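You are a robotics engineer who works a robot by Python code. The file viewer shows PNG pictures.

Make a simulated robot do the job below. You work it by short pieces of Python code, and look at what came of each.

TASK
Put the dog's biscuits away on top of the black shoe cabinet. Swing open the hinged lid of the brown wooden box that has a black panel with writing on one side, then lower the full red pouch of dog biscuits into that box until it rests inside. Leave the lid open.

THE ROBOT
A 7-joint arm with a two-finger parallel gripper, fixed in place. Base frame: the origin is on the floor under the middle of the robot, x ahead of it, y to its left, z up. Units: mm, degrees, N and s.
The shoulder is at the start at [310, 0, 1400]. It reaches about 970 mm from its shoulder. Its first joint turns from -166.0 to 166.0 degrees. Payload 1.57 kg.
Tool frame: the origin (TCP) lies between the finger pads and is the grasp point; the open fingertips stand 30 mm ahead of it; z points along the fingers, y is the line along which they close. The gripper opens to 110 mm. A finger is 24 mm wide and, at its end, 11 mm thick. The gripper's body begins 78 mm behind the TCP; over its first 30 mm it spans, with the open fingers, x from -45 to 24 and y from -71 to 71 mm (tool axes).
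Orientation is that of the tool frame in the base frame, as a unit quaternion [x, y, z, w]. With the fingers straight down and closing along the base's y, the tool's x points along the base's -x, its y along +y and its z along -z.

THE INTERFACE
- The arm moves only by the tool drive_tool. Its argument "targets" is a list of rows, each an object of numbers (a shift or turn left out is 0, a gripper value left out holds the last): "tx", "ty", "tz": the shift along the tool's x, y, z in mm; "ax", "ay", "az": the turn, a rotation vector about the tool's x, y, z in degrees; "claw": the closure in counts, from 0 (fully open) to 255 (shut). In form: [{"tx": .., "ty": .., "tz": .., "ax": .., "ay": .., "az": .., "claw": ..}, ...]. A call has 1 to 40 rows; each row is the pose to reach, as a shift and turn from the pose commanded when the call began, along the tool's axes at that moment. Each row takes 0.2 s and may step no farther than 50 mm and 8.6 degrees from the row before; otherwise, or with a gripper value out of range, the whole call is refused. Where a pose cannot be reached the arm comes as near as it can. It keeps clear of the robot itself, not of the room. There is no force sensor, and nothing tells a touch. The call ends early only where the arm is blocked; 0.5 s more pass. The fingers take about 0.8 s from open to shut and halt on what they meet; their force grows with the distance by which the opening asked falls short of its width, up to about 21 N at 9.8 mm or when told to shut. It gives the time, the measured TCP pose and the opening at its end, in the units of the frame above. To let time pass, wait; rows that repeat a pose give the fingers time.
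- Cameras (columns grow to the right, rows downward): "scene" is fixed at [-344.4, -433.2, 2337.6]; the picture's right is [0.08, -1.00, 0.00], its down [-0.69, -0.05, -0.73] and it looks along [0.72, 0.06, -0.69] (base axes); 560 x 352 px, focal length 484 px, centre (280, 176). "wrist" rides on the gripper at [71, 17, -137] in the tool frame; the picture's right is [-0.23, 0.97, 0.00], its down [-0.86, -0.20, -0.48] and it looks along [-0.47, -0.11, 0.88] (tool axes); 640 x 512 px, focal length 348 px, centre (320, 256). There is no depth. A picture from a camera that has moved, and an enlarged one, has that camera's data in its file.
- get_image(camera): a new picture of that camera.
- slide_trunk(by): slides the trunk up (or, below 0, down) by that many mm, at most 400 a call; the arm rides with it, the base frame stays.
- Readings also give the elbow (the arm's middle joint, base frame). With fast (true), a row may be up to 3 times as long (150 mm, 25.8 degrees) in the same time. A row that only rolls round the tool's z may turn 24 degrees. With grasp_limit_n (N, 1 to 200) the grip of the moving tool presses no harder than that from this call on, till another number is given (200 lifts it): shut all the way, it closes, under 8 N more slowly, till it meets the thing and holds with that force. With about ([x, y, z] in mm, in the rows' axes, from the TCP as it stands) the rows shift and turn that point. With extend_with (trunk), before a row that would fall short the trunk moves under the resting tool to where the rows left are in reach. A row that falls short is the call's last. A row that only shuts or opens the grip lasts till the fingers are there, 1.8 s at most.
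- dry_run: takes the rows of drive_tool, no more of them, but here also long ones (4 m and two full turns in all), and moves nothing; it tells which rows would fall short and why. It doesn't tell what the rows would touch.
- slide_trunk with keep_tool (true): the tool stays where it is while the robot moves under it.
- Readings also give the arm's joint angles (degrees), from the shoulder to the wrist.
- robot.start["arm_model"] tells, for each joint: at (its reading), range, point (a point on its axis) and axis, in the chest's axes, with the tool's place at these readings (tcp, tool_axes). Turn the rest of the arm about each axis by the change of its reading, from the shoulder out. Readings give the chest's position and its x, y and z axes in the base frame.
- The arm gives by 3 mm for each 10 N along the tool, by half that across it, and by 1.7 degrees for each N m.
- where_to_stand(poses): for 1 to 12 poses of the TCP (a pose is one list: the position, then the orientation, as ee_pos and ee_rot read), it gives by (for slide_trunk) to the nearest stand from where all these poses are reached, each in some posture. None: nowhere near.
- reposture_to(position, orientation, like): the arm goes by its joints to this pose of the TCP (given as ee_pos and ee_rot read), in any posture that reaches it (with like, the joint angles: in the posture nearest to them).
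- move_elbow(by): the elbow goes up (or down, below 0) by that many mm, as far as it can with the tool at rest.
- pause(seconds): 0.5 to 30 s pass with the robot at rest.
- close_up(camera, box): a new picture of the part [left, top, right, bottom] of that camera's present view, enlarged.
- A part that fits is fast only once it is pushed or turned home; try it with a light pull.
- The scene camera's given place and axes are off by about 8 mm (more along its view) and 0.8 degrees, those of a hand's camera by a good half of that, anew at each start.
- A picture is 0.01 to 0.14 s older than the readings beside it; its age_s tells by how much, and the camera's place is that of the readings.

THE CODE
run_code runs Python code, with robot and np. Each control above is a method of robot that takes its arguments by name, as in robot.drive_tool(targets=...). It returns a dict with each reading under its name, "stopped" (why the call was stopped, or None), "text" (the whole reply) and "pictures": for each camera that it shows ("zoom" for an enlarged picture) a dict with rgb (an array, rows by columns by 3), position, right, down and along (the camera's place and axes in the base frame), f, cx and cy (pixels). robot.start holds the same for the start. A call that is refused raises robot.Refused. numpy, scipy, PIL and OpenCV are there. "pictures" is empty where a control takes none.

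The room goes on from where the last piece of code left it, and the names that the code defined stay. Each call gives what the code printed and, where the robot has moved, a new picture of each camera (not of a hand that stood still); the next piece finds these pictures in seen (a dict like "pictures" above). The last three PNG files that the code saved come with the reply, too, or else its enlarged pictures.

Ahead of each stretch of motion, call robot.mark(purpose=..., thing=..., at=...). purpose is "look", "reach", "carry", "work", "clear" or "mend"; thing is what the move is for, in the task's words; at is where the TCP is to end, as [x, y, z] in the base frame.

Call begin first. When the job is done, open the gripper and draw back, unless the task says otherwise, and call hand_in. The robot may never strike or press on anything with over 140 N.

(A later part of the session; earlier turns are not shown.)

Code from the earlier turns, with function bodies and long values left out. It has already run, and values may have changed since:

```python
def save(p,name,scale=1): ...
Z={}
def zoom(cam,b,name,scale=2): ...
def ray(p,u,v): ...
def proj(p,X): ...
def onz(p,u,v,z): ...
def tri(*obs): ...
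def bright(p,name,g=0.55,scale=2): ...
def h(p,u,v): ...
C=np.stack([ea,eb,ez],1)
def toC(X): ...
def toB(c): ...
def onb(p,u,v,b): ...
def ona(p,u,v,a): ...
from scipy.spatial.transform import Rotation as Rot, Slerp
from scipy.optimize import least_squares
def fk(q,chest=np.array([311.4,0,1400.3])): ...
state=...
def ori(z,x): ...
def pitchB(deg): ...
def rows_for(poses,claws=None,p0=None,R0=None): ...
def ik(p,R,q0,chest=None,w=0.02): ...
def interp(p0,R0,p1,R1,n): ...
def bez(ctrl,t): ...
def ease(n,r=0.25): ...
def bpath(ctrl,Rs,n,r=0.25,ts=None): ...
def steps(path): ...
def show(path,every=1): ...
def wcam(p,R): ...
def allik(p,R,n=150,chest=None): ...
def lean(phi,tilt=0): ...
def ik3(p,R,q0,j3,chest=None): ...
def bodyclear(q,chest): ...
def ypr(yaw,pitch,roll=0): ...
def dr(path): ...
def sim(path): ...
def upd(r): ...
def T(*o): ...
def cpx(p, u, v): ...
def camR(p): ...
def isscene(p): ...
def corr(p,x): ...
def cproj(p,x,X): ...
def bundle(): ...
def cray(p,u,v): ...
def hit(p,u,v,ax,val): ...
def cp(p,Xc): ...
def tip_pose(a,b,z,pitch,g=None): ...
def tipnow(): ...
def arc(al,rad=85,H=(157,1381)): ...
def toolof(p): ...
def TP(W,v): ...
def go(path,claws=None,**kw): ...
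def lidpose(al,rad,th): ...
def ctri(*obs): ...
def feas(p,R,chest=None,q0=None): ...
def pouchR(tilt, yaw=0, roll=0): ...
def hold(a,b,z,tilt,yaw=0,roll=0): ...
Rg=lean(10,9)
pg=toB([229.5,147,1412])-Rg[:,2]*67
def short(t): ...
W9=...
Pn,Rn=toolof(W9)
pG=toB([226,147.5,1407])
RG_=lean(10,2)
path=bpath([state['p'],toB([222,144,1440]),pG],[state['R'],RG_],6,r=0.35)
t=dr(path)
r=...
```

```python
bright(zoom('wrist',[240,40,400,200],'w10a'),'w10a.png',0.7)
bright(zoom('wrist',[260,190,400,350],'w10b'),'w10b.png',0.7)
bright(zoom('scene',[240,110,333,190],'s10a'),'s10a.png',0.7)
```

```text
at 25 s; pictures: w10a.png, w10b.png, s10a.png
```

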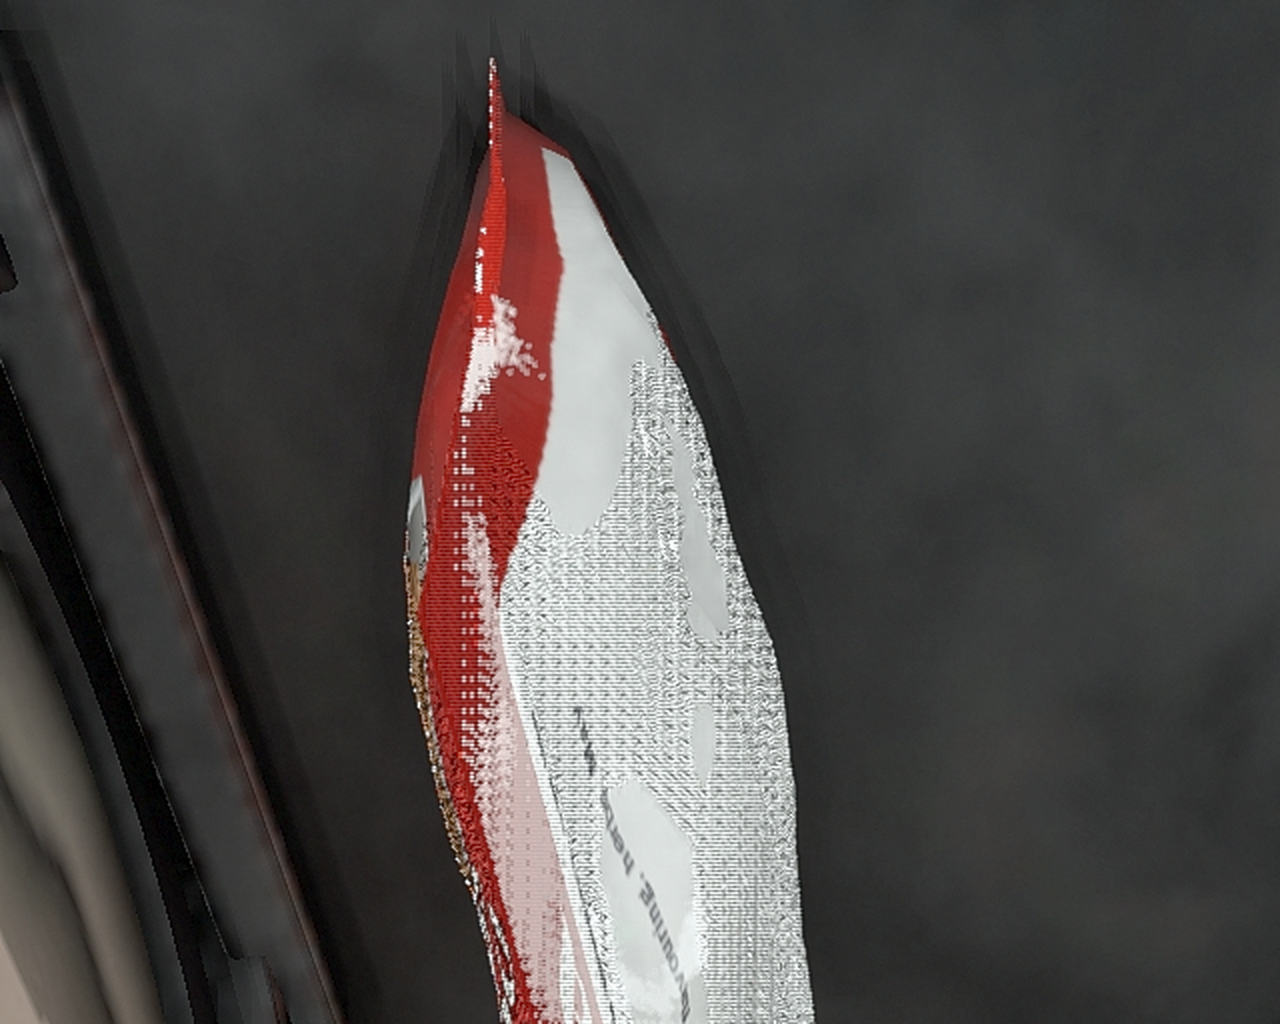

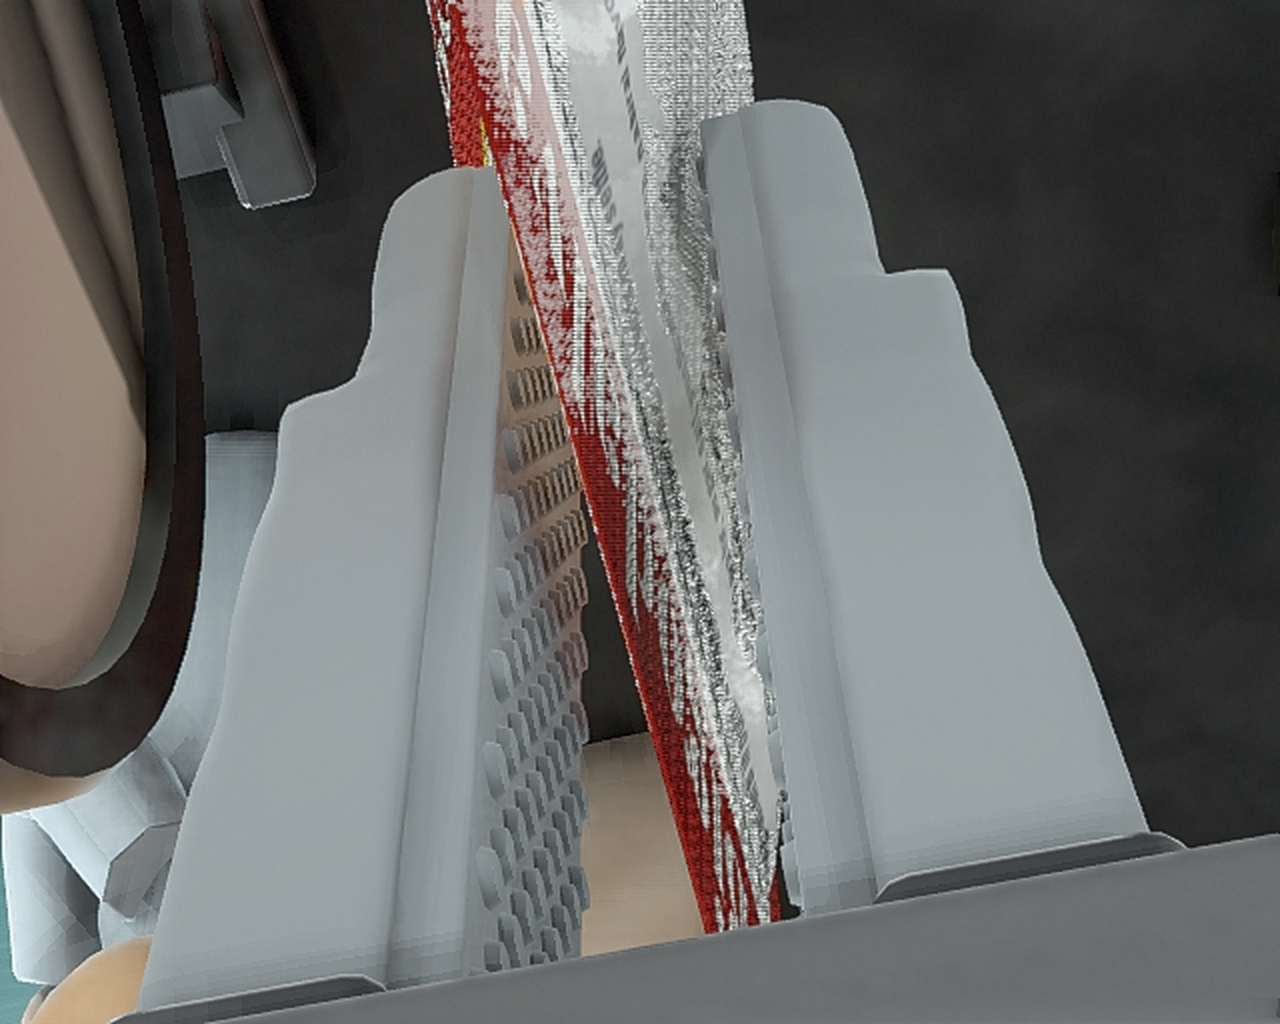

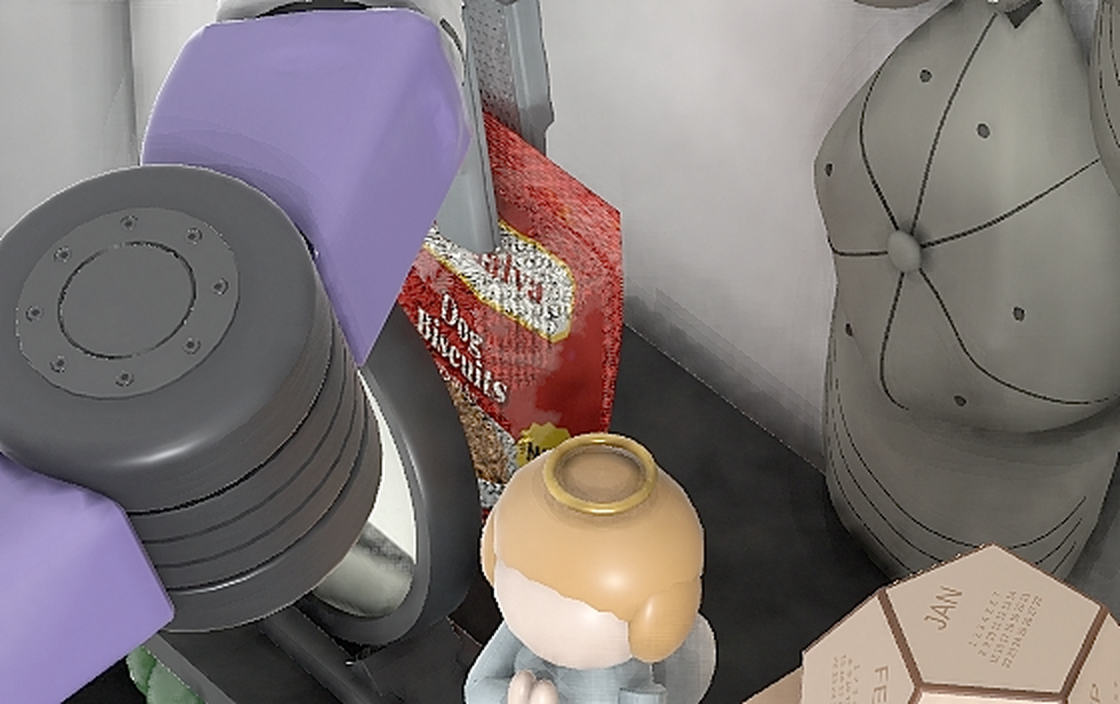

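```python
from scipy.interpolate import PchipInterpolator, CubicSpline
DG=1407-1229.5; off=np.array([226-229.,147.5-151,DG])  # TCP from pouch bottom centre (cabinet axes)
def hold(a,b,z,tilt,yaw=0,roll=0):
    Q=pouchR(tilt,yaw,roll);return toB([a,b,z])+Q@(C@off),Q@RG_
pp=[]
for zz in np.linspace(0,196,15):
    th=np.interp(zz,[0,40,90,150,196],[27,30,24,9,1.5]);w=np.interp(zz,[0,100,196],[66,68,70])
    for s_ in np.linspace(-1,1,13):
        for sg in (-1,1): pp.append([s_*w,sg*th*np.sqrt(max(0,1-s_**2))-4*zz/196,zz])
pp=np.array(pp)
piv=off+[5,0,-30]
def sag(deg): return (pp-piv)@Rot.from_rotvec([np.radians(-deg),0,0]).as_matrix().T+piv
pTool=[((sag(d)-off)@C.T)@RG_ for d in (0,9)]
hand=np.array([[x,y,z] for x in (-24,24) for y in (-71,0,71) for z in (-78,-135)]+[[-50,y,z] for y in (-20,20) for z in (-78,-115)]+[[x,y,z] for x in (55,95) for y in (-3,37) for z in (-125,-165)]+[[55*np.cos(t),55*np.sin(t),z] for t in np.arange(0,6.2,.5) for z in (-180,-245,-290)]+[[x,y,z] for x in (-12,12) for y in (-20,22) for z in (30,-20)])
OB=dict(mirror=(140,312,45,84,1230,1403),mbase=(130,300,45,99,1230,1262),angel=(332,418,28,105,1230,1408),cal=(439,568,41,126,1230,1345),dod=(455,586,36,145,1340,1444),cap4=(300,450,190,270,1240,1550),cap1b=(245,360,215,270,1460,1570),cap1=(240,372,180,270,1560,1780),cap3=(410,605,168,270,1560,1790),cap3b=(440,600,210,270,1455,1570),black=(490,640,168,270,1230,1452),wallR=(797,900,-60,270,0,2500),wallB=(-200,900,262,300,0,2500),
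 bF=(613,791,40,48.5,1230,1379),bB=(613,791,144.5,154,1230,1379),bL=(613,624,40,154,1230,1379),bR=(783,791,40,154,1230,1379),lid1=(612,792,156,170,1380,1420),lid2=(612,792,163,180,1420,1460),lid3=(612,792,170,188,1460,1497))
def clear(p,R,sags=(0,1)):
    out={}
    for nm,pts in (('P',np.concatenate([pTool[i] for i in sags])),('H',hand)):
        X=toC(p+pts@R.T)
        for k,b in OB.items():
            lo=np.array(b[0::2]);hi=np.array(b[1::2]);d=np.linalg.norm(np.maximum(np.maximum(lo-X,X-hi),0),axis=1).min()
            out[nm+k]=d
    return sorted(((round(v),k) for k,v in out.items()))[:2]
def carry(keys,n,r=0.15):
    K=np.array(keys,float);P=np.array([hold(*k)[0] for k in K])
    d=np.r_[0,np.cumsum(np.maximum(np.linalg.norm(np.diff(K[:,:3],axis=0),axis=1),np.linalg.norm(np.diff(P,axis=0),axis=1)))];d/=d[-1]
    f_=PchipInterpolator(d,K);return [hold(*f_(min(t,1))) for t in ease(n,r)]
keys=[(229,151,1229.5,0,0,0),(228,155,1285,5,0,-1),(222,168,1350,16,-7,-3),(214,176,1402,27,-17,-5),(218,160,1446,36,-28,-5),(295,105,1468,36,-35,-5),(400,80,1484,36,-35,-5),(500,80,1494,36,-35,-5),(600,92,1488,34,-20,-3),(680,104,1455,26,-4,0),(703,106,1412,20,0,0)]
path=carry(keys,30)
for p,R in path: print(toC(p).round(),clear(p,R))
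low=[hold(703,104,1340,12),hold(703,100,1290,6),hold(703,97,1240,2)]
for p,R in low: print(toC(p).round(),clear(p,R))
print(steps(path),dr(path+low))
```

```text
[ 226.  147. 1410.] [(2, 'Pmbase'), (7, 'Hcap1')]
[ 227.  145. 1420.] [(3, 'Pmbase'), (9, 'Hcap1b')]
[ 227.  142. 1437.] [(4, 'Pmbase'), (11, 'Hcap1b')]
[ 228.  137. 1460.] [(9, 'Hcap1'), (18, 'Hcap1b')]
[ 230.  128. 1487.] [(0, 'Hcap1'), (22, 'Pmirror')]
[ 233.  119. 1513.] [(14, 'Hcap1'), (20, 'Pcap4')]
[ 240.  110. 1537.] [(18, 'Pcap4'), (26, 'Pmirror')]
[ 250.  100. 1558.] [(17, 'Pcap4'), (27, 'Pcap1b')]
[ 269.   81. 1577.] [(16, 'Pcap4'), (19, 'Pcap1b')]
[ 283.   68. 1591.] [(18, 'Pcap4'), (21, 'Pcap1b')]
[ 306.   54. 1599.] [(16, 'Pcap4'), (32, 'Pmirror')]
[ 337.   38. 1604.] [(27, 'Pcap4'), (33, 'Pangel')]
[ 366.   25. 1609.] [(34, 'Pangel'), (41, 'Pcap4')]
[ 393.   15. 1614.] [(39, 'Pangel'), (50, 'Pmirror')]
[ 423.    6. 1619.] [(43, 'Pdod'), (44, 'Pangel')]
[ 453.    1. 1623.] [(18, 'Pdod'), (48, 'Pangel')]
[ 483.   -0. 1627.] [(16, 'Pdod'), (54, 'Pangel')]
[ 513.   -0. 1631.] [(20, 'Pdod'), (58, 'Pblack')]
[ 543.   -0. 1634.] [(23, 'Pdod'), (60, 'Pblack')]
[ 573.   -0. 1635.] [(24, 'Pdod'), (60, 'Pblack')]
[ 599.   -1. 1635.] [(24, 'Pdod'), (56, 'Plid3')]
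[ 619.   -3. 1634.] [(23, 'Pdod'), (46, 'Plid3')]
[ 636.   -2. 1633.] [(23, 'Pdod'), (46, 'Plid3')]
[ 653.    1. 1631.] [(22, 'Pdod'), (46, 'Plid3')]
[ 667.   10. 1625.] [(20, 'Pdod'), (44, 'Plid2')]
[ 680.   21. 1615.] [(27, 'Pdod'), (36, 'Plid2')]
[ 690.   30. 1603.] [(33, 'Plid2'), (34, 'PwallR')]
[ 696.   37. 1590.] [(28, 'PwallR'), (30, 'Plid1')]
[ 699.   41. 1581.] [(25, 'Plid1'), (25, 'PwallR')]
[ 700.   42. 1578.] [(23, 'PbF'), (24, 'PwallR')]
[ 700.   64. 1513.] [(0, 'PbF'), (12, 'PbL')]
[ 700.   78. 1466.] [(0, 'PbF'), (11, 'PbL')]
[ 700.   87. 1417.] [(0, 'PbF'), (10, 'PbL')]
(np.float64(35.06857331895251), np.float64(10.045923692595476)) every row is in reach
at 25 s; pictures: scene, wrist
```

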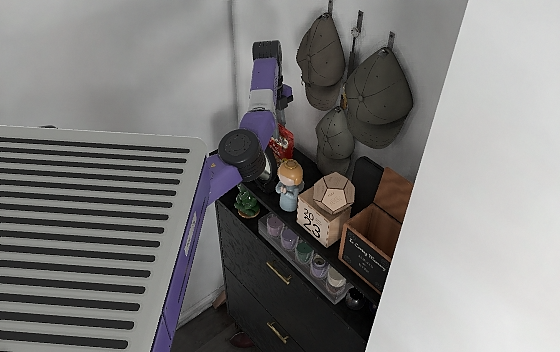

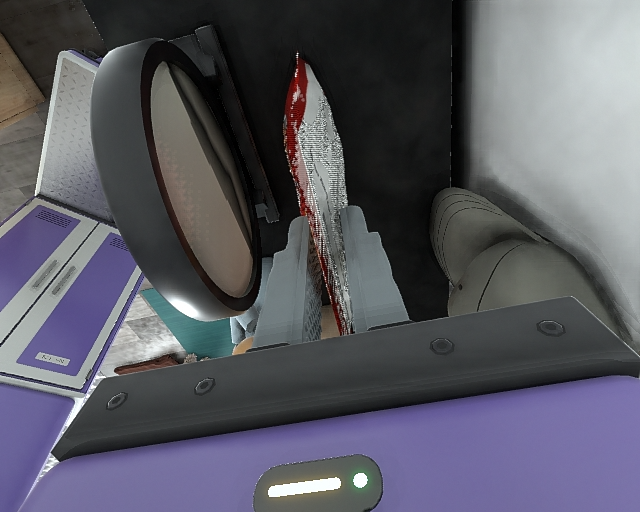

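```python
keys=[(229,151,1229.5,0,0,0),(223,155,1285,6,-1,0),(208,166,1350,17,-8,-1),(202,172,1404,28,-18,-4),(212,152,1449,36,-29,-6),(295,100,1472,36,-35,-6),(400,75,1490,36,-35,-6),(500,75,1502,36,-34,-5),(600,88,1496,34,-20,-3),(682,104,1460,26,-5,0),(703,108,1415,20,0,0)]
path=carry(keys,35,r=0.12)
cl=[clear(p,R) for p,R in path]
print([c[0] for c in cl])
t=dr(path+low);print(steps(path),t)
if t.startswith('every') and steps(path)[1]<8.55:
    robot.mark(purpose='carry',thing='red pouch of dog biscuits',at=path[-1][0].tolist())
    r=go(path)
    W11=robot.get_image(camera='wrist')['pictures']['wrist'];bright(W11,'w11.png',0.6)
    bright(zoom('scene',[220,100,440,300],'s11'),'s11.png',0.6)
```

```text
[(2, 'Pmbase'), (3, 'Pmbase'), (3, 'Pmbase'), (18, 'Pmbase'), (14, 'Hcap1'), (22, 'Hcap1'), (22, 'Pmirror'), (23, 'Pmirror'), (28, 'Pmirror'), (24, 'Pcap1b'), (23, 'Pcap1b'), (25, 'Pcap4'), (23, 'Pcap4'), (32, 'Pcap4'), (36, 'Pangel'), (41, 'Pangel'), (46, 'Pangel'), (37, 'Pdod'), (21, 'Pdod'), (22, 'Pdod'), (26, 'Pdod'), (29, 'Pdod'), (32, 'Pdod'), (32, 'Pdod'), (32, 'Pdod'), (31, 'Pdod'), (31, 'Pdod'), (31, 'Pdod'), (27, 'Pdod'), (26, 'Pdod'), (33, 'Pdod'), (30, 'PwallR'), (26, 'PwallR'), (24, 'Plid1'), (23, 'Plid1')]
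(np.float64(29.13261600471775), np.float64(7.7910157340849)) every row is in reach
stopped None t 33.0 tcpC [ 699.8   43.8 1579.3] errC [-0.2 -0.2 -1.3] 0.44 grip 4.5 q [ 108.   105.6  -46.3   65.9 -106.4  114.7  -88. ] elbC [ 655.4 -288.5 1561.2] chest [ 310.4   -0.6 1432.6]
at 33 s; pictures: scene, wrist, w11.png, s11.png
```

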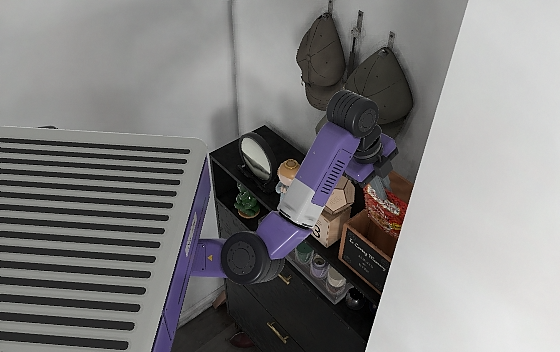

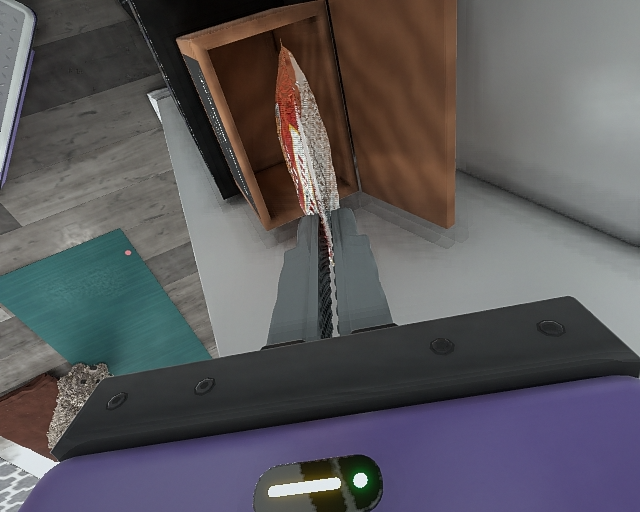

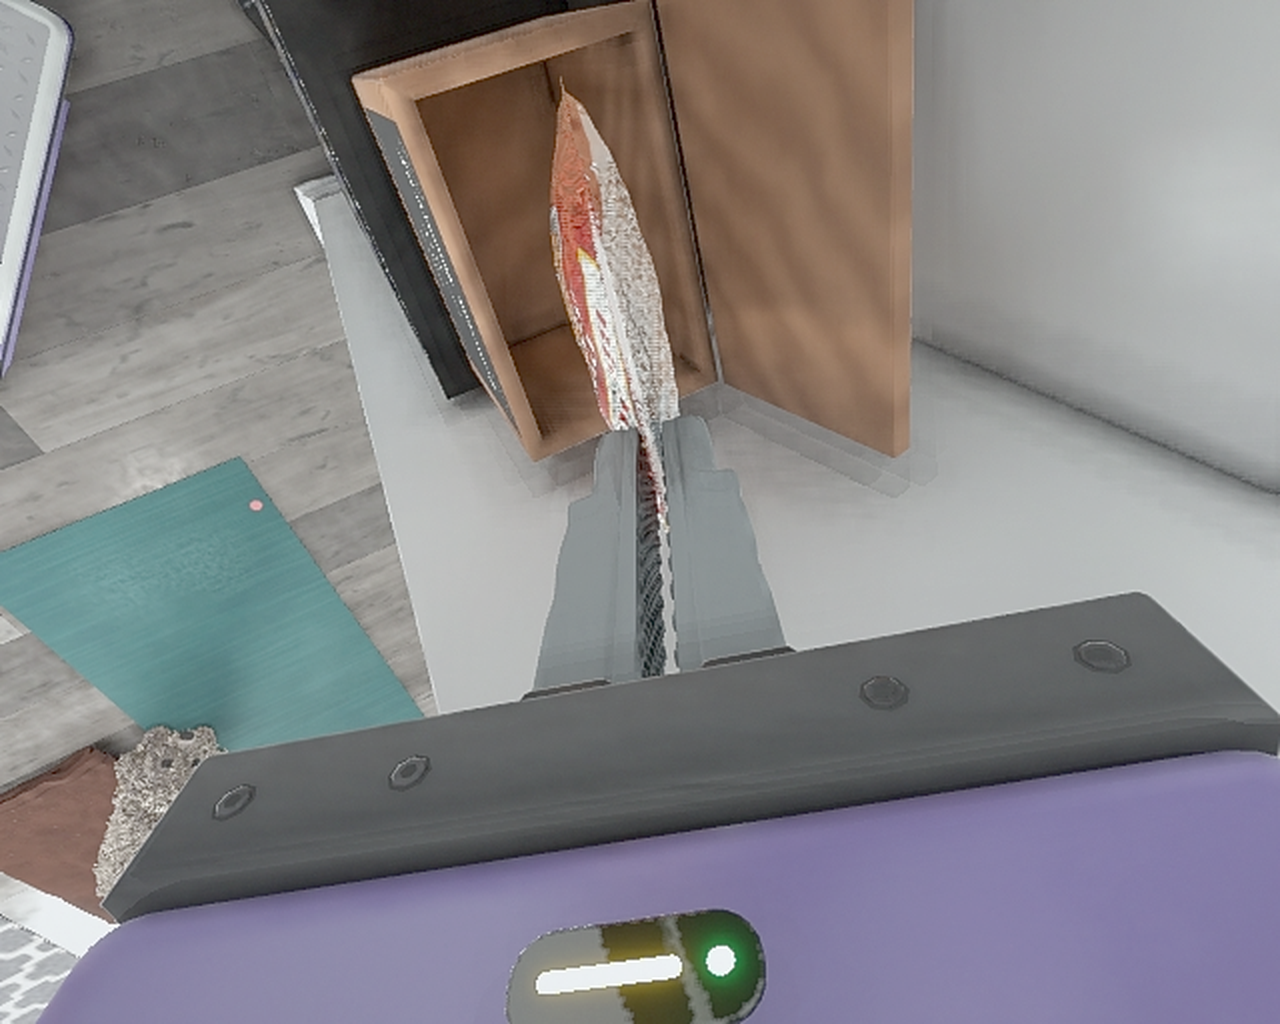

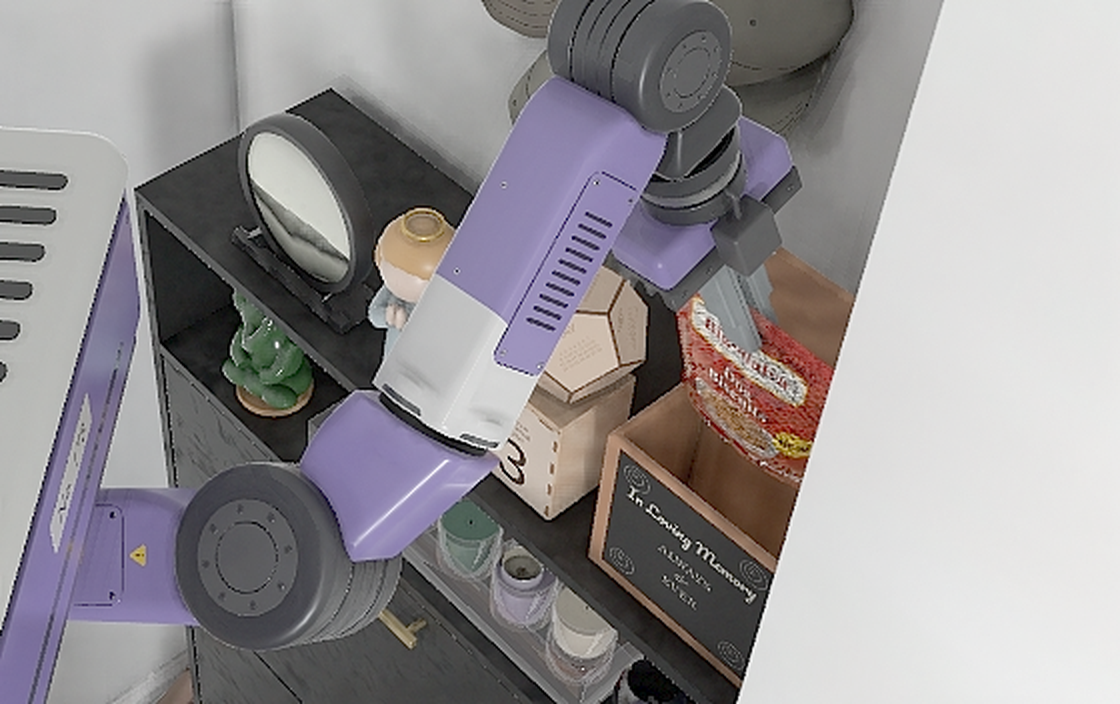

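```python
bright(zoom('wrist',[160,0,400,290],'w11a'),'w11a.png',0.7)
bright(zoom('scene',[335,170,420,260],'s11a'),'s11a.png',0.7)
r_=robot.get_image(camera='wrist');print(r_['text'])
print('cam',cray(W11,0,0)[0])
print('BL ray',[hit(W11,562,76,2,z) for z in (1380,1395,1410)])
print('TR ray',[hit(W11,668,530,2,z) for z in (1560,1575,1590)])
print('box',[hit(W11,u,v,2,1378.3) for u,v in ((414,98),(634,31),(541,445),(703,374),(352,76))])
```

```text
taken
cam [ 604.6    9.6 1699.2]
BL ray [array([ 630.1,  109.2, 1380. ]), array([ 628.9,  104.5, 1395. ]), array([ 627.7,   99.9, 1410. ])]
TR ray [array([ 720.9,   49.5, 1560. ]), array([ 708.3,   45.2, 1575. ]), array([ 695.8,   40.9, 1590. ])]
box [array([ 622. ,   49.8, 1378.3]), array([ 623.1,  144.7, 1378.3]), array([ 783. ,   47.3, 1378.3]), array([ 782.8,  144.7, 1378.3]), array([ 609.7,   31.2, 1378.3])]
at 33 s; pictures: w11a.png, s11a.png
```

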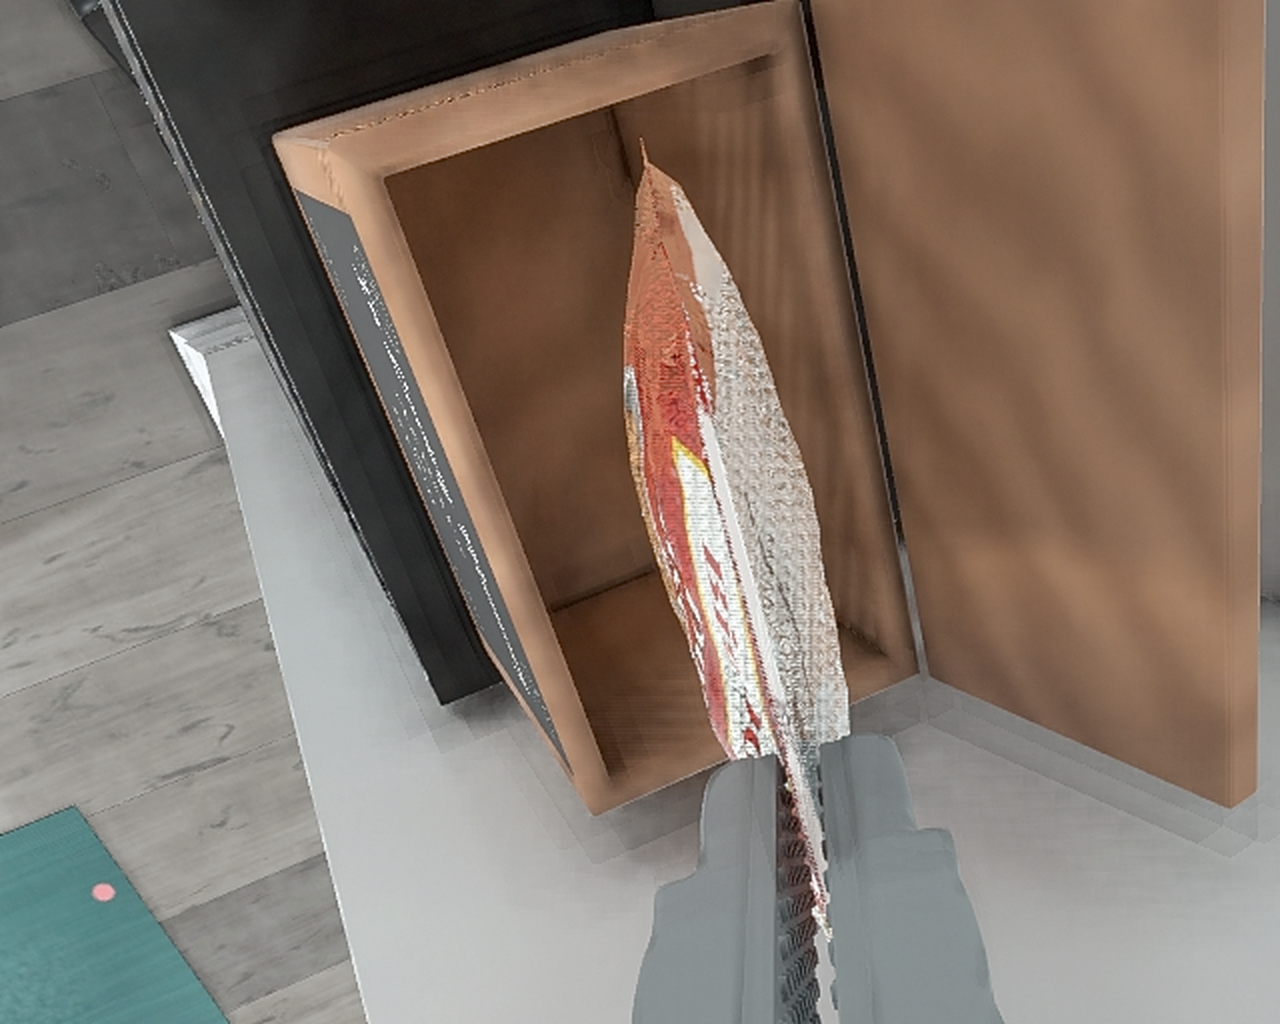

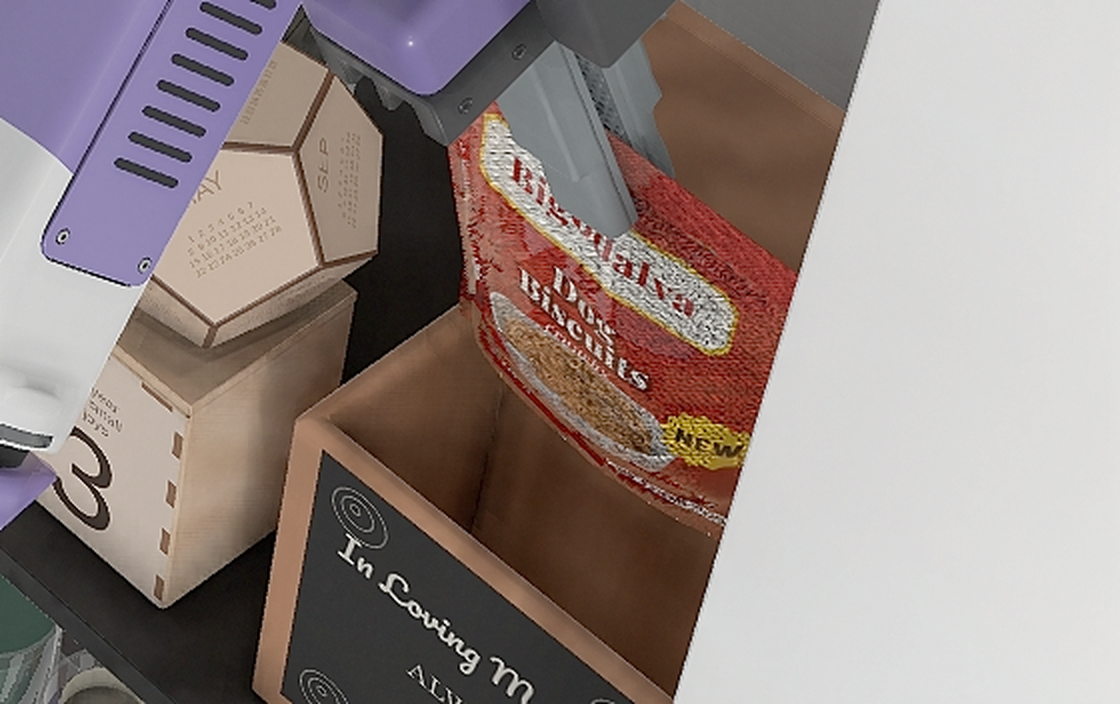

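```python
SA=Z['s11a'];WA=Z['w11a']
Pn,Rn=toolof(WA);print(toC(Pn),toC(state['p']))
print('BL',ctri((WA,642,138),(SA,463,302)))
B0=np.array([229,151,1229.5])
feat=dict(BL=np.array([164.4,152.9,1230])-B0,lab1=np.array([278.9,143.7,1381.6])-B0,lab2=np.array([187.6,142.2,1387.8])-B0,TL=np.array([160,147.5,1425])-B0,TR=np.array([299,147.5,1425])-B0,
  s=hit(Z['a'],698,384,1,130)-B0,D=hit(Z['a'],658,315,1,131)-B0)
print(feat)
tipc=toC(state['p']+state['R']@np.array([0,0,26.]))
def PX(v,x): return v[:3]+Rot.from_rotvec(v[3:],degrees=True).apply(x)
def linedist(p,A_,B_,u,w):
    a_,b_=cp(p,A_),cp(p,B_);d=(b_-a_)/np.linalg.norm(b_-a_);return (u-a_[0])*d[1]-(w-a_[1])*d[0]
def res(v):
    r=[(cp(WA,PX(v,feat['BL']))-[642,138])/4,(cp(SA,PX(v,feat['BL']))-[463,302])/10,(cp(SA,PX(v,feat['lab1']))-[735,305])/6,(cp(SA,PX(v,feat['lab2']))-[487,112])/8,(cp(SA,PX(v,feat['s']))-[640,380])/8,(cp(SA,PX(v,feat['D']))-[565,280])/8]
    TL,TR=PX(v,feat['TL']),PX(v,feat['TR'])
    r.append([linedist(SA,TL,TR,620,140)/3,linedist(SA,TL,TR,797,272)/3,linedist(WA,TL,TR,830,935)/8,linedist(WA,TL,TR,735,530)/10])
    loc=Rot.from_rotvec(v[3:],degrees=True).inv().apply(tipc-v[:3]);r.append([(loc[1]+3.3)/1.5])
    return np.concatenate(r)
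rr=least_squares(res,[700,100,1390,18,0,0]);v=rr.x
print(v,rr.fun.round(1))
print('tip in pouch',Rot.from_rotvec(v[3:],degrees=True).inv().apply(tipc-v[:3]))
for k in feat: print(k,PX(v,feat[k]))
X=PX(v,pp);lo=X[:26];print('bottom ring',lo.min(0),lo.max(0))
```

```text
[ 700.9   43.2 1579.2] [ 700.    44.  1580.6]
BL (array([ 628.4,  100.4, 1405.8]), array([0.3, 0.3]))
{'BL': array([-64.6,   1.9,   0.5]), 'lab1': array([ 49.9,  -7.3, 152.1]), 'lab2': array([-41.4,  -8.8, 158.3]), 'TL': array([-69. ,  -3.5, 195.5]), 'TR': array([ 70. ,  -3.5, 195.5]), 's': array([ 22.3, -21. ,  88.6]), 'D': array([ -7.1, -20. , 109.4])}
[ 693.3  101.8 1398.1   16.4    3.     0.2] [ 1.  -0.4  0.5  0.4 -0.6  1.5 -0.   1.  -2.2  1.2 -1.9  1.8 -1.6 -1.
 -0.7  0.8  1.4]
tip in pouch [  2.5  -1.3 166.3]
BL [ 628.8  102.7 1402.4]
lab1 [ 751.1   52.3 1539.2]
lab2 [ 660.2   48.1 1549.4]
TL [ 634.6   42.4 1587.9]
TR [ 773.4   44.  1580.8]
s [ 720.2   56.8 1475.9]
D [ 691.9   51.6 1497.6]
bottom ring [ 627.4   75.9 1389.8] [ 759.2  127.6 1406.4]
at 33 s; pictures: none, as the robot has not moved
```

```python
Q0=Rot.from_rotvec(v[3:],degrees=True).as_matrix()
pc0=toC(Pn);Rc0=C.T@Rn
offT=Q0.T@(pc0-v[:3]);RT=Q0.T@Rc0
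state['p'],state['R']=Pn,Rn
def hold2(a,b,z,rx,ry,rz):
    Q=Rot.from_rotvec([rx,ry,rz],degrees=True).as_matrix();return toB(np.array([a,b,z])+Q@offT),C@Q@RT
pTool=[(pp-offT)@RT]*2
K=np.array([list(v),[700.5,103.5,1378,14,1.8,0],[703,103,1335,9,0.4,0],[703,99.5,1285,4,0,0],[703,97,1235.5,0.5,0,0]])
d=(K[0,2]-K[:,2])/(K[0,2]-K[-1,2]);f_=PchipInterpolator(d,K)
ts=np.cumsum([2,5,9,13,15,16,16,16,16,15,13,10,7,4,2.5]);ts=ts/ts[-1]
path=[hold2(*f_(t)) for t in ts]
for p,R in path: print(toC(p).round(),clear(p,R))
t=dr(path);print(steps(path),t)
if t.startswith('every') and min(clear(p,R)[0][0] for p,R in path)>=4:
    robot.mark(purpose='carry',thing='red pouch of dog biscuits',at=path[-1][0].tolist())
    r=go(path)
    W12=robot.get_image(camera='wrist')['pictures']['wrist'];bright(W12,'w12.png',0.6)
    bright(zoom('scene',[320,160,420,290],'s12'),'s12.png',0.6)
```

```text
[ 701.   44. 1577.] [(21, 'PbL'), (23, 'PwallR')]
[ 702.   47. 1573.] [(16, 'PbL'), (22, 'PbR')]
[ 704.   51. 1565.] [(11, 'PbL'), (17, 'PbR')]
[ 704.   56. 1553.] [(11, 'PbL'), (15, 'PbB')]
[ 703.   62. 1539.] [(12, 'PbL'), (14, 'PbR')]
[ 702.   68. 1524.] [(12, 'PbL'), (13, 'PbR')]
[ 701.   73. 1509.] [(12, 'PbL'), (13, 'PbR')]
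[ 701.   77. 1493.] [(12, 'PbL'), (13, 'PbR')]
[ 701.   81. 1478.] [(11, 'PbL'), (12, 'PbR')]
[ 701.   84. 1463.] [(11, 'PbL'), (12, 'PbR')]
[ 701.   86. 1450.] [(11, 'PbL'), (12, 'PbR')]
[ 701.   88. 1439.] [(10, 'PbL'), (11, 'PbR')]
[ 701.   89. 1432.] [(10, 'PbL'), (11, 'PbR')]
[ 701.   90. 1428.] [(10, 'PbL'), (11, 'PbR')]
[ 701.   90. 1426.] [(10, 'PbL'), (11, 'PbR')]
(np.float64(16.174857916422926), np.float64(1.90005682933589)) every row is in reach
stopped None t 36.5 tcpC [ 700.2   90.2 1430.2] errC [-0.5 -0.2  4.4] 0.29 grip 4.6 q [103.9 105.1 -74.   61.4 -97.8 105.5 -88.2] elbC [ 637.5 -253.  1544. ] chest [ 310.3   -0.3 1432.2]
at 36 s; pictures: scene, wrist, w12.png, s12.png
```

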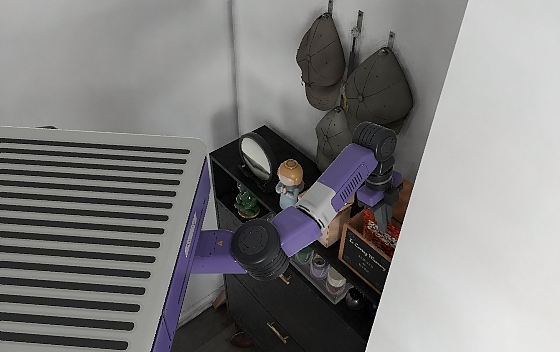

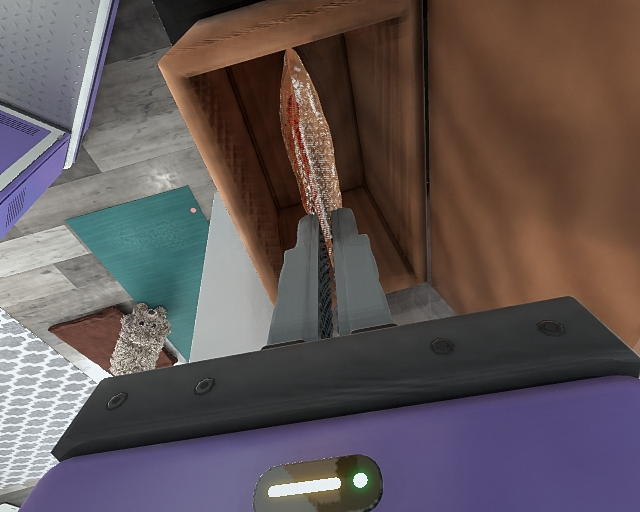

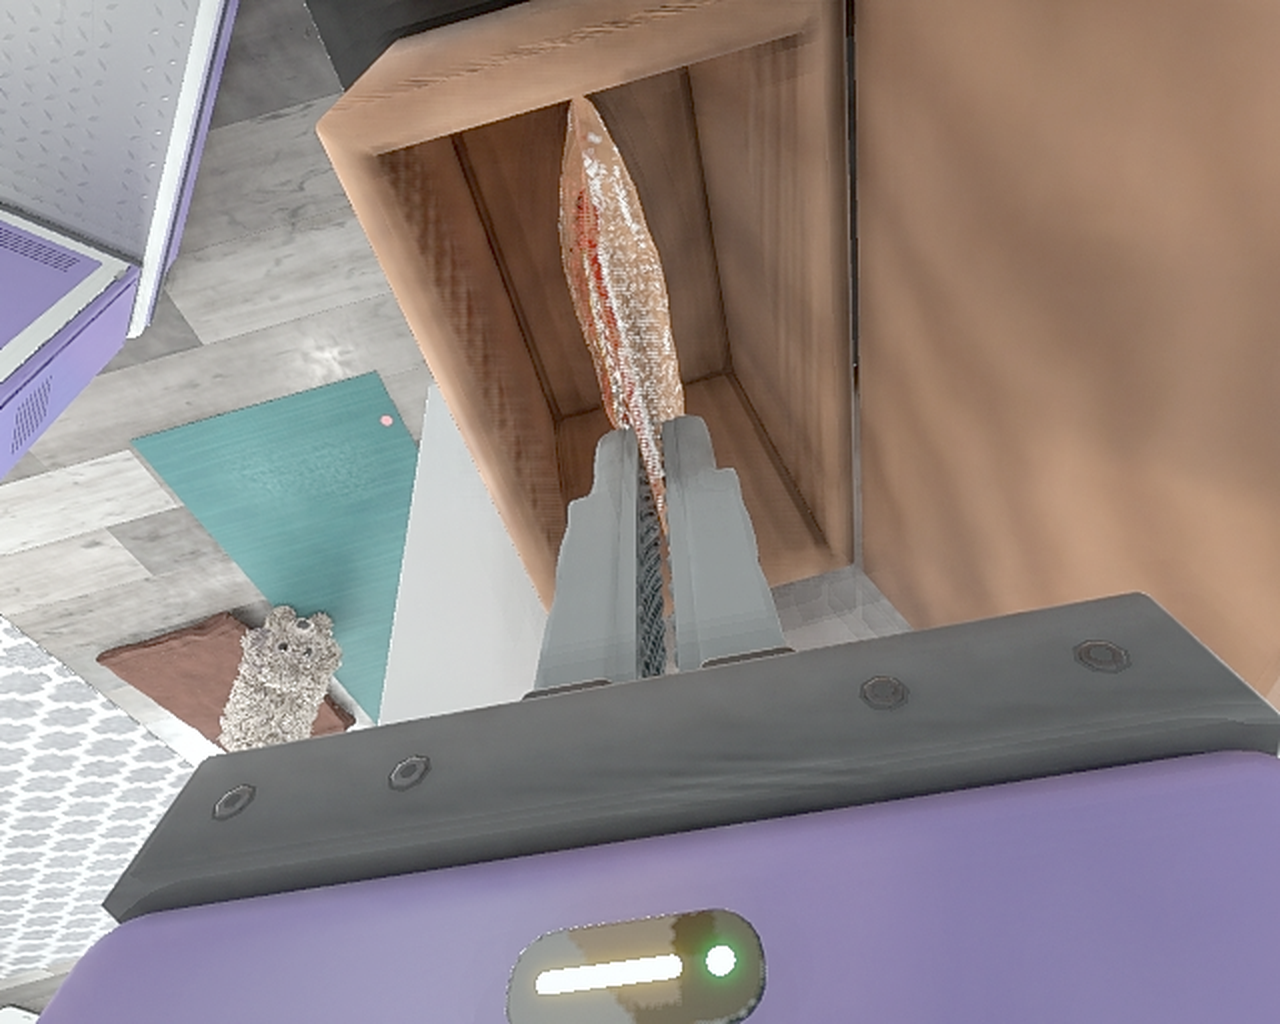

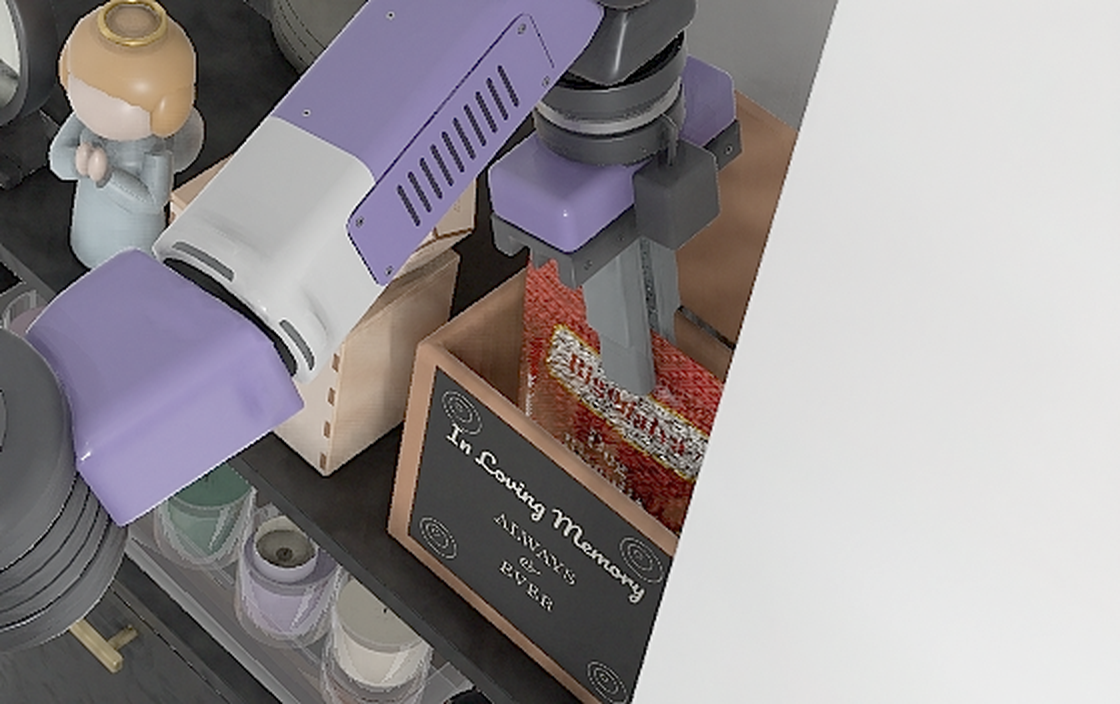

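```python
p0,R0_=state['p'],state['R']
pe=toB([680,25,1545]);Re=lean(8,28)
ret=bpath([p0+[0,0,3],toB([700,90,1510]),toB([695,75,1535]),pe],[R0_,Re],9,r=0.3)
path=[(p0,R0_)]+ret
claws=[135]+[135,135,135,135,100,60,20,0,0]
for p,R in ret: print(toC(p+R@np.array([0,28,30.])).round(),end=' ')
t=dr(path);print(steps(path),t)
if t.startswith('every'):
    robot.mark(purpose='clear',thing='red pouch of dog biscuits',at=pe.tolist())
    r=go(path,claws)
    W13=robot.get_image(camera='wrist')['pictures']['wrist'];bright(W13,'w13.png',0.6)
    bright(zoom('scene',[320,160,420,290],'s13'),'s13.png',0.6)
    bright(zoom('scene',[200,0,440,300],'s13b'),'s13b.png',0.6)
```

```text
[ 707.  122. 1410.] [ 707.  122. 1430.] [ 705.  120. 1459.] [ 703.  115. 1484.] [ 699.  107. 1502.] [ 695.   95. 1516.] [ 689.   79. 1526.] [ 686.   68. 1531.] [ 684.   64. 1532.] (np.float64(27.100306842631955), np.float64(3.535645944803962)) every row is in reach
stopped None t 39.4 tcpC [ 680.3   25.1 1545.9] errC [0.3 0.1 0.9] 0.45 grip 109.6 q [120.4 104.5 -53.5  83.5 -92.6 101.6 -77.9] elbC [ 690.1 -356.2 1549.8] chest [ 309.    -1.9 1431.8]
at 39 s; pictures: scene, wrist, w13.png, s13.png, s13b.png
```

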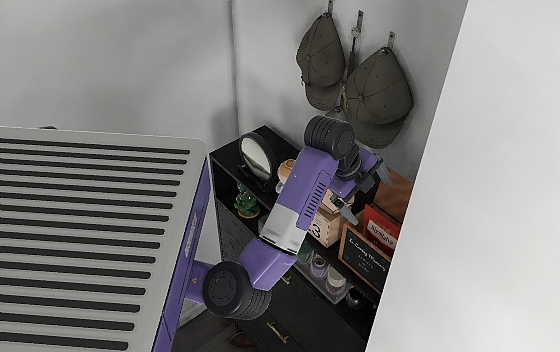

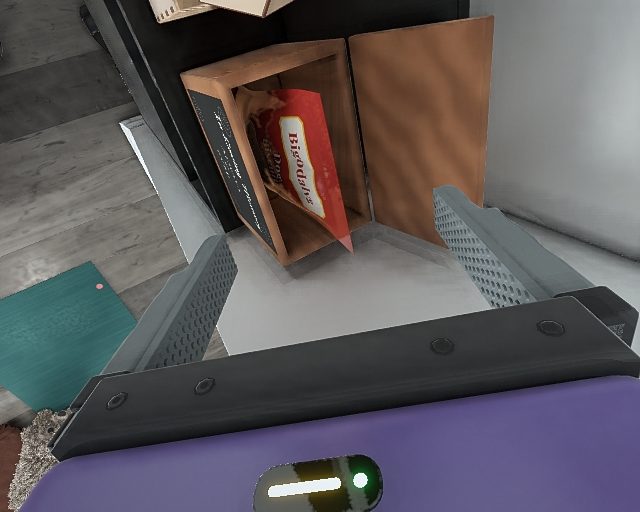

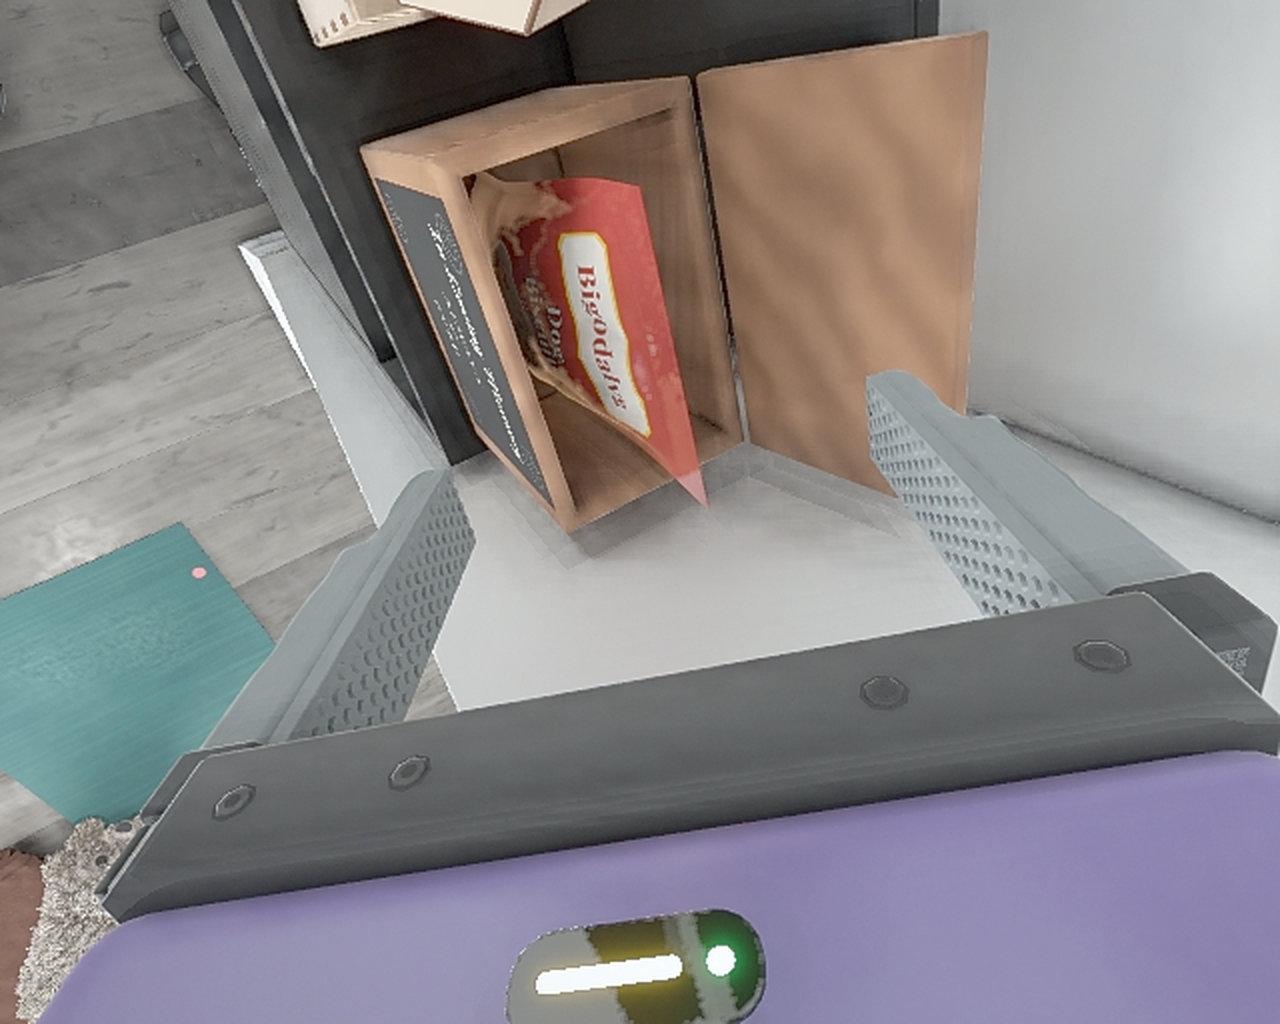

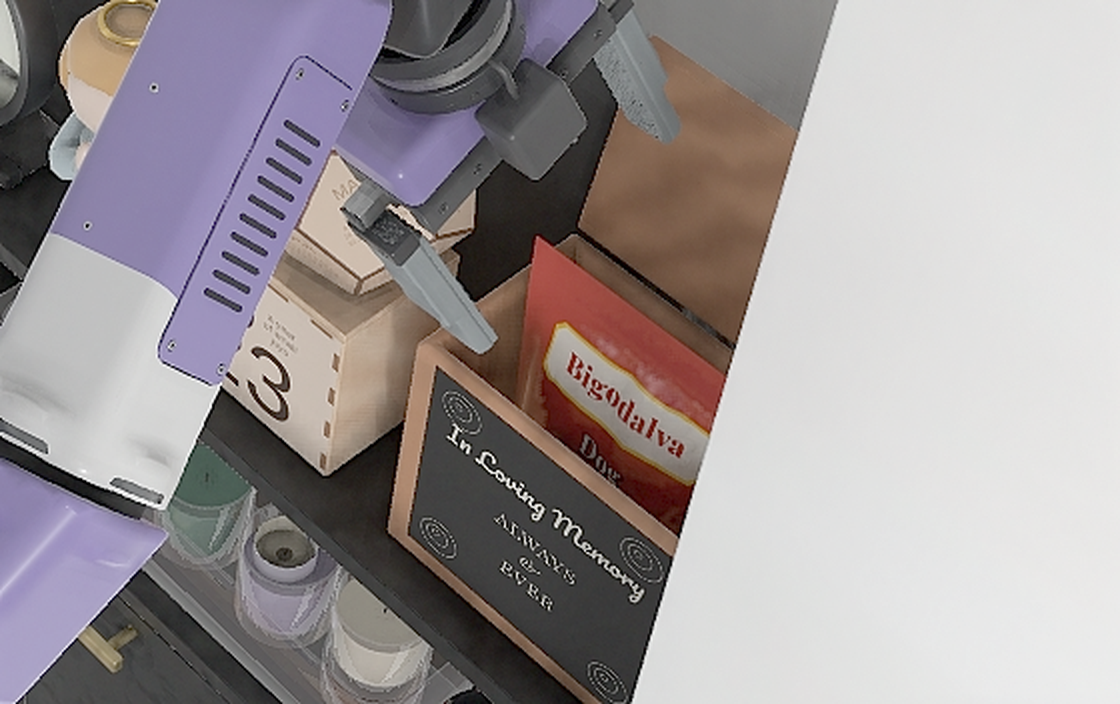

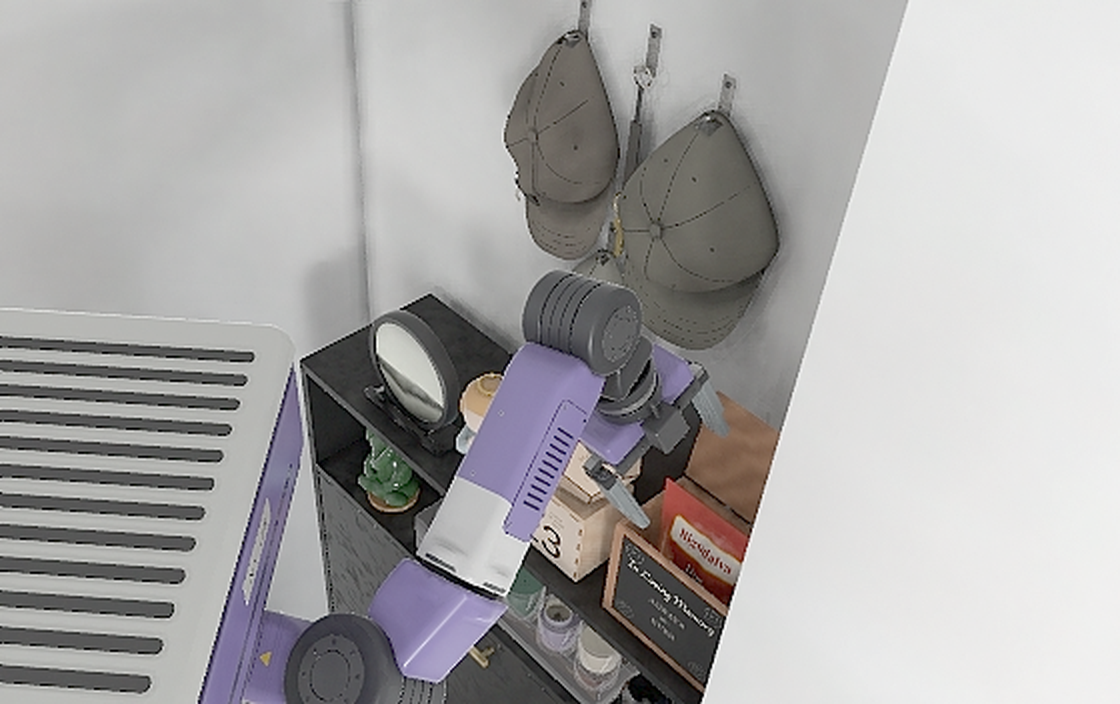

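```python
print('pouch TL',ctri((W13,640,187),(Z['s13'],538,235)),'TR',hit(W13,708,508,1,94))
print('lid top',hit(Z['s13'],651,37,0,613))
print('swirl now',hit(Z['s13'],461,411,1,40.7),'start',hit(Z['d'],431,323,1,40.7))
```

```text
pouch TL (array([ 634.8,   90.7, 1438. ]), array([0.6, 0.6])) TR [ 775.7   94.  1433.2]
lid top [ 613.   181.1 1494.2]
swirl now [ 645.1   40.7 1357.3] start [ 644.9   40.7 1357.2]
at 39 s; pictures: none, as the robot has not moved
```

Request:
hand_in()

```text
Handed in.
```

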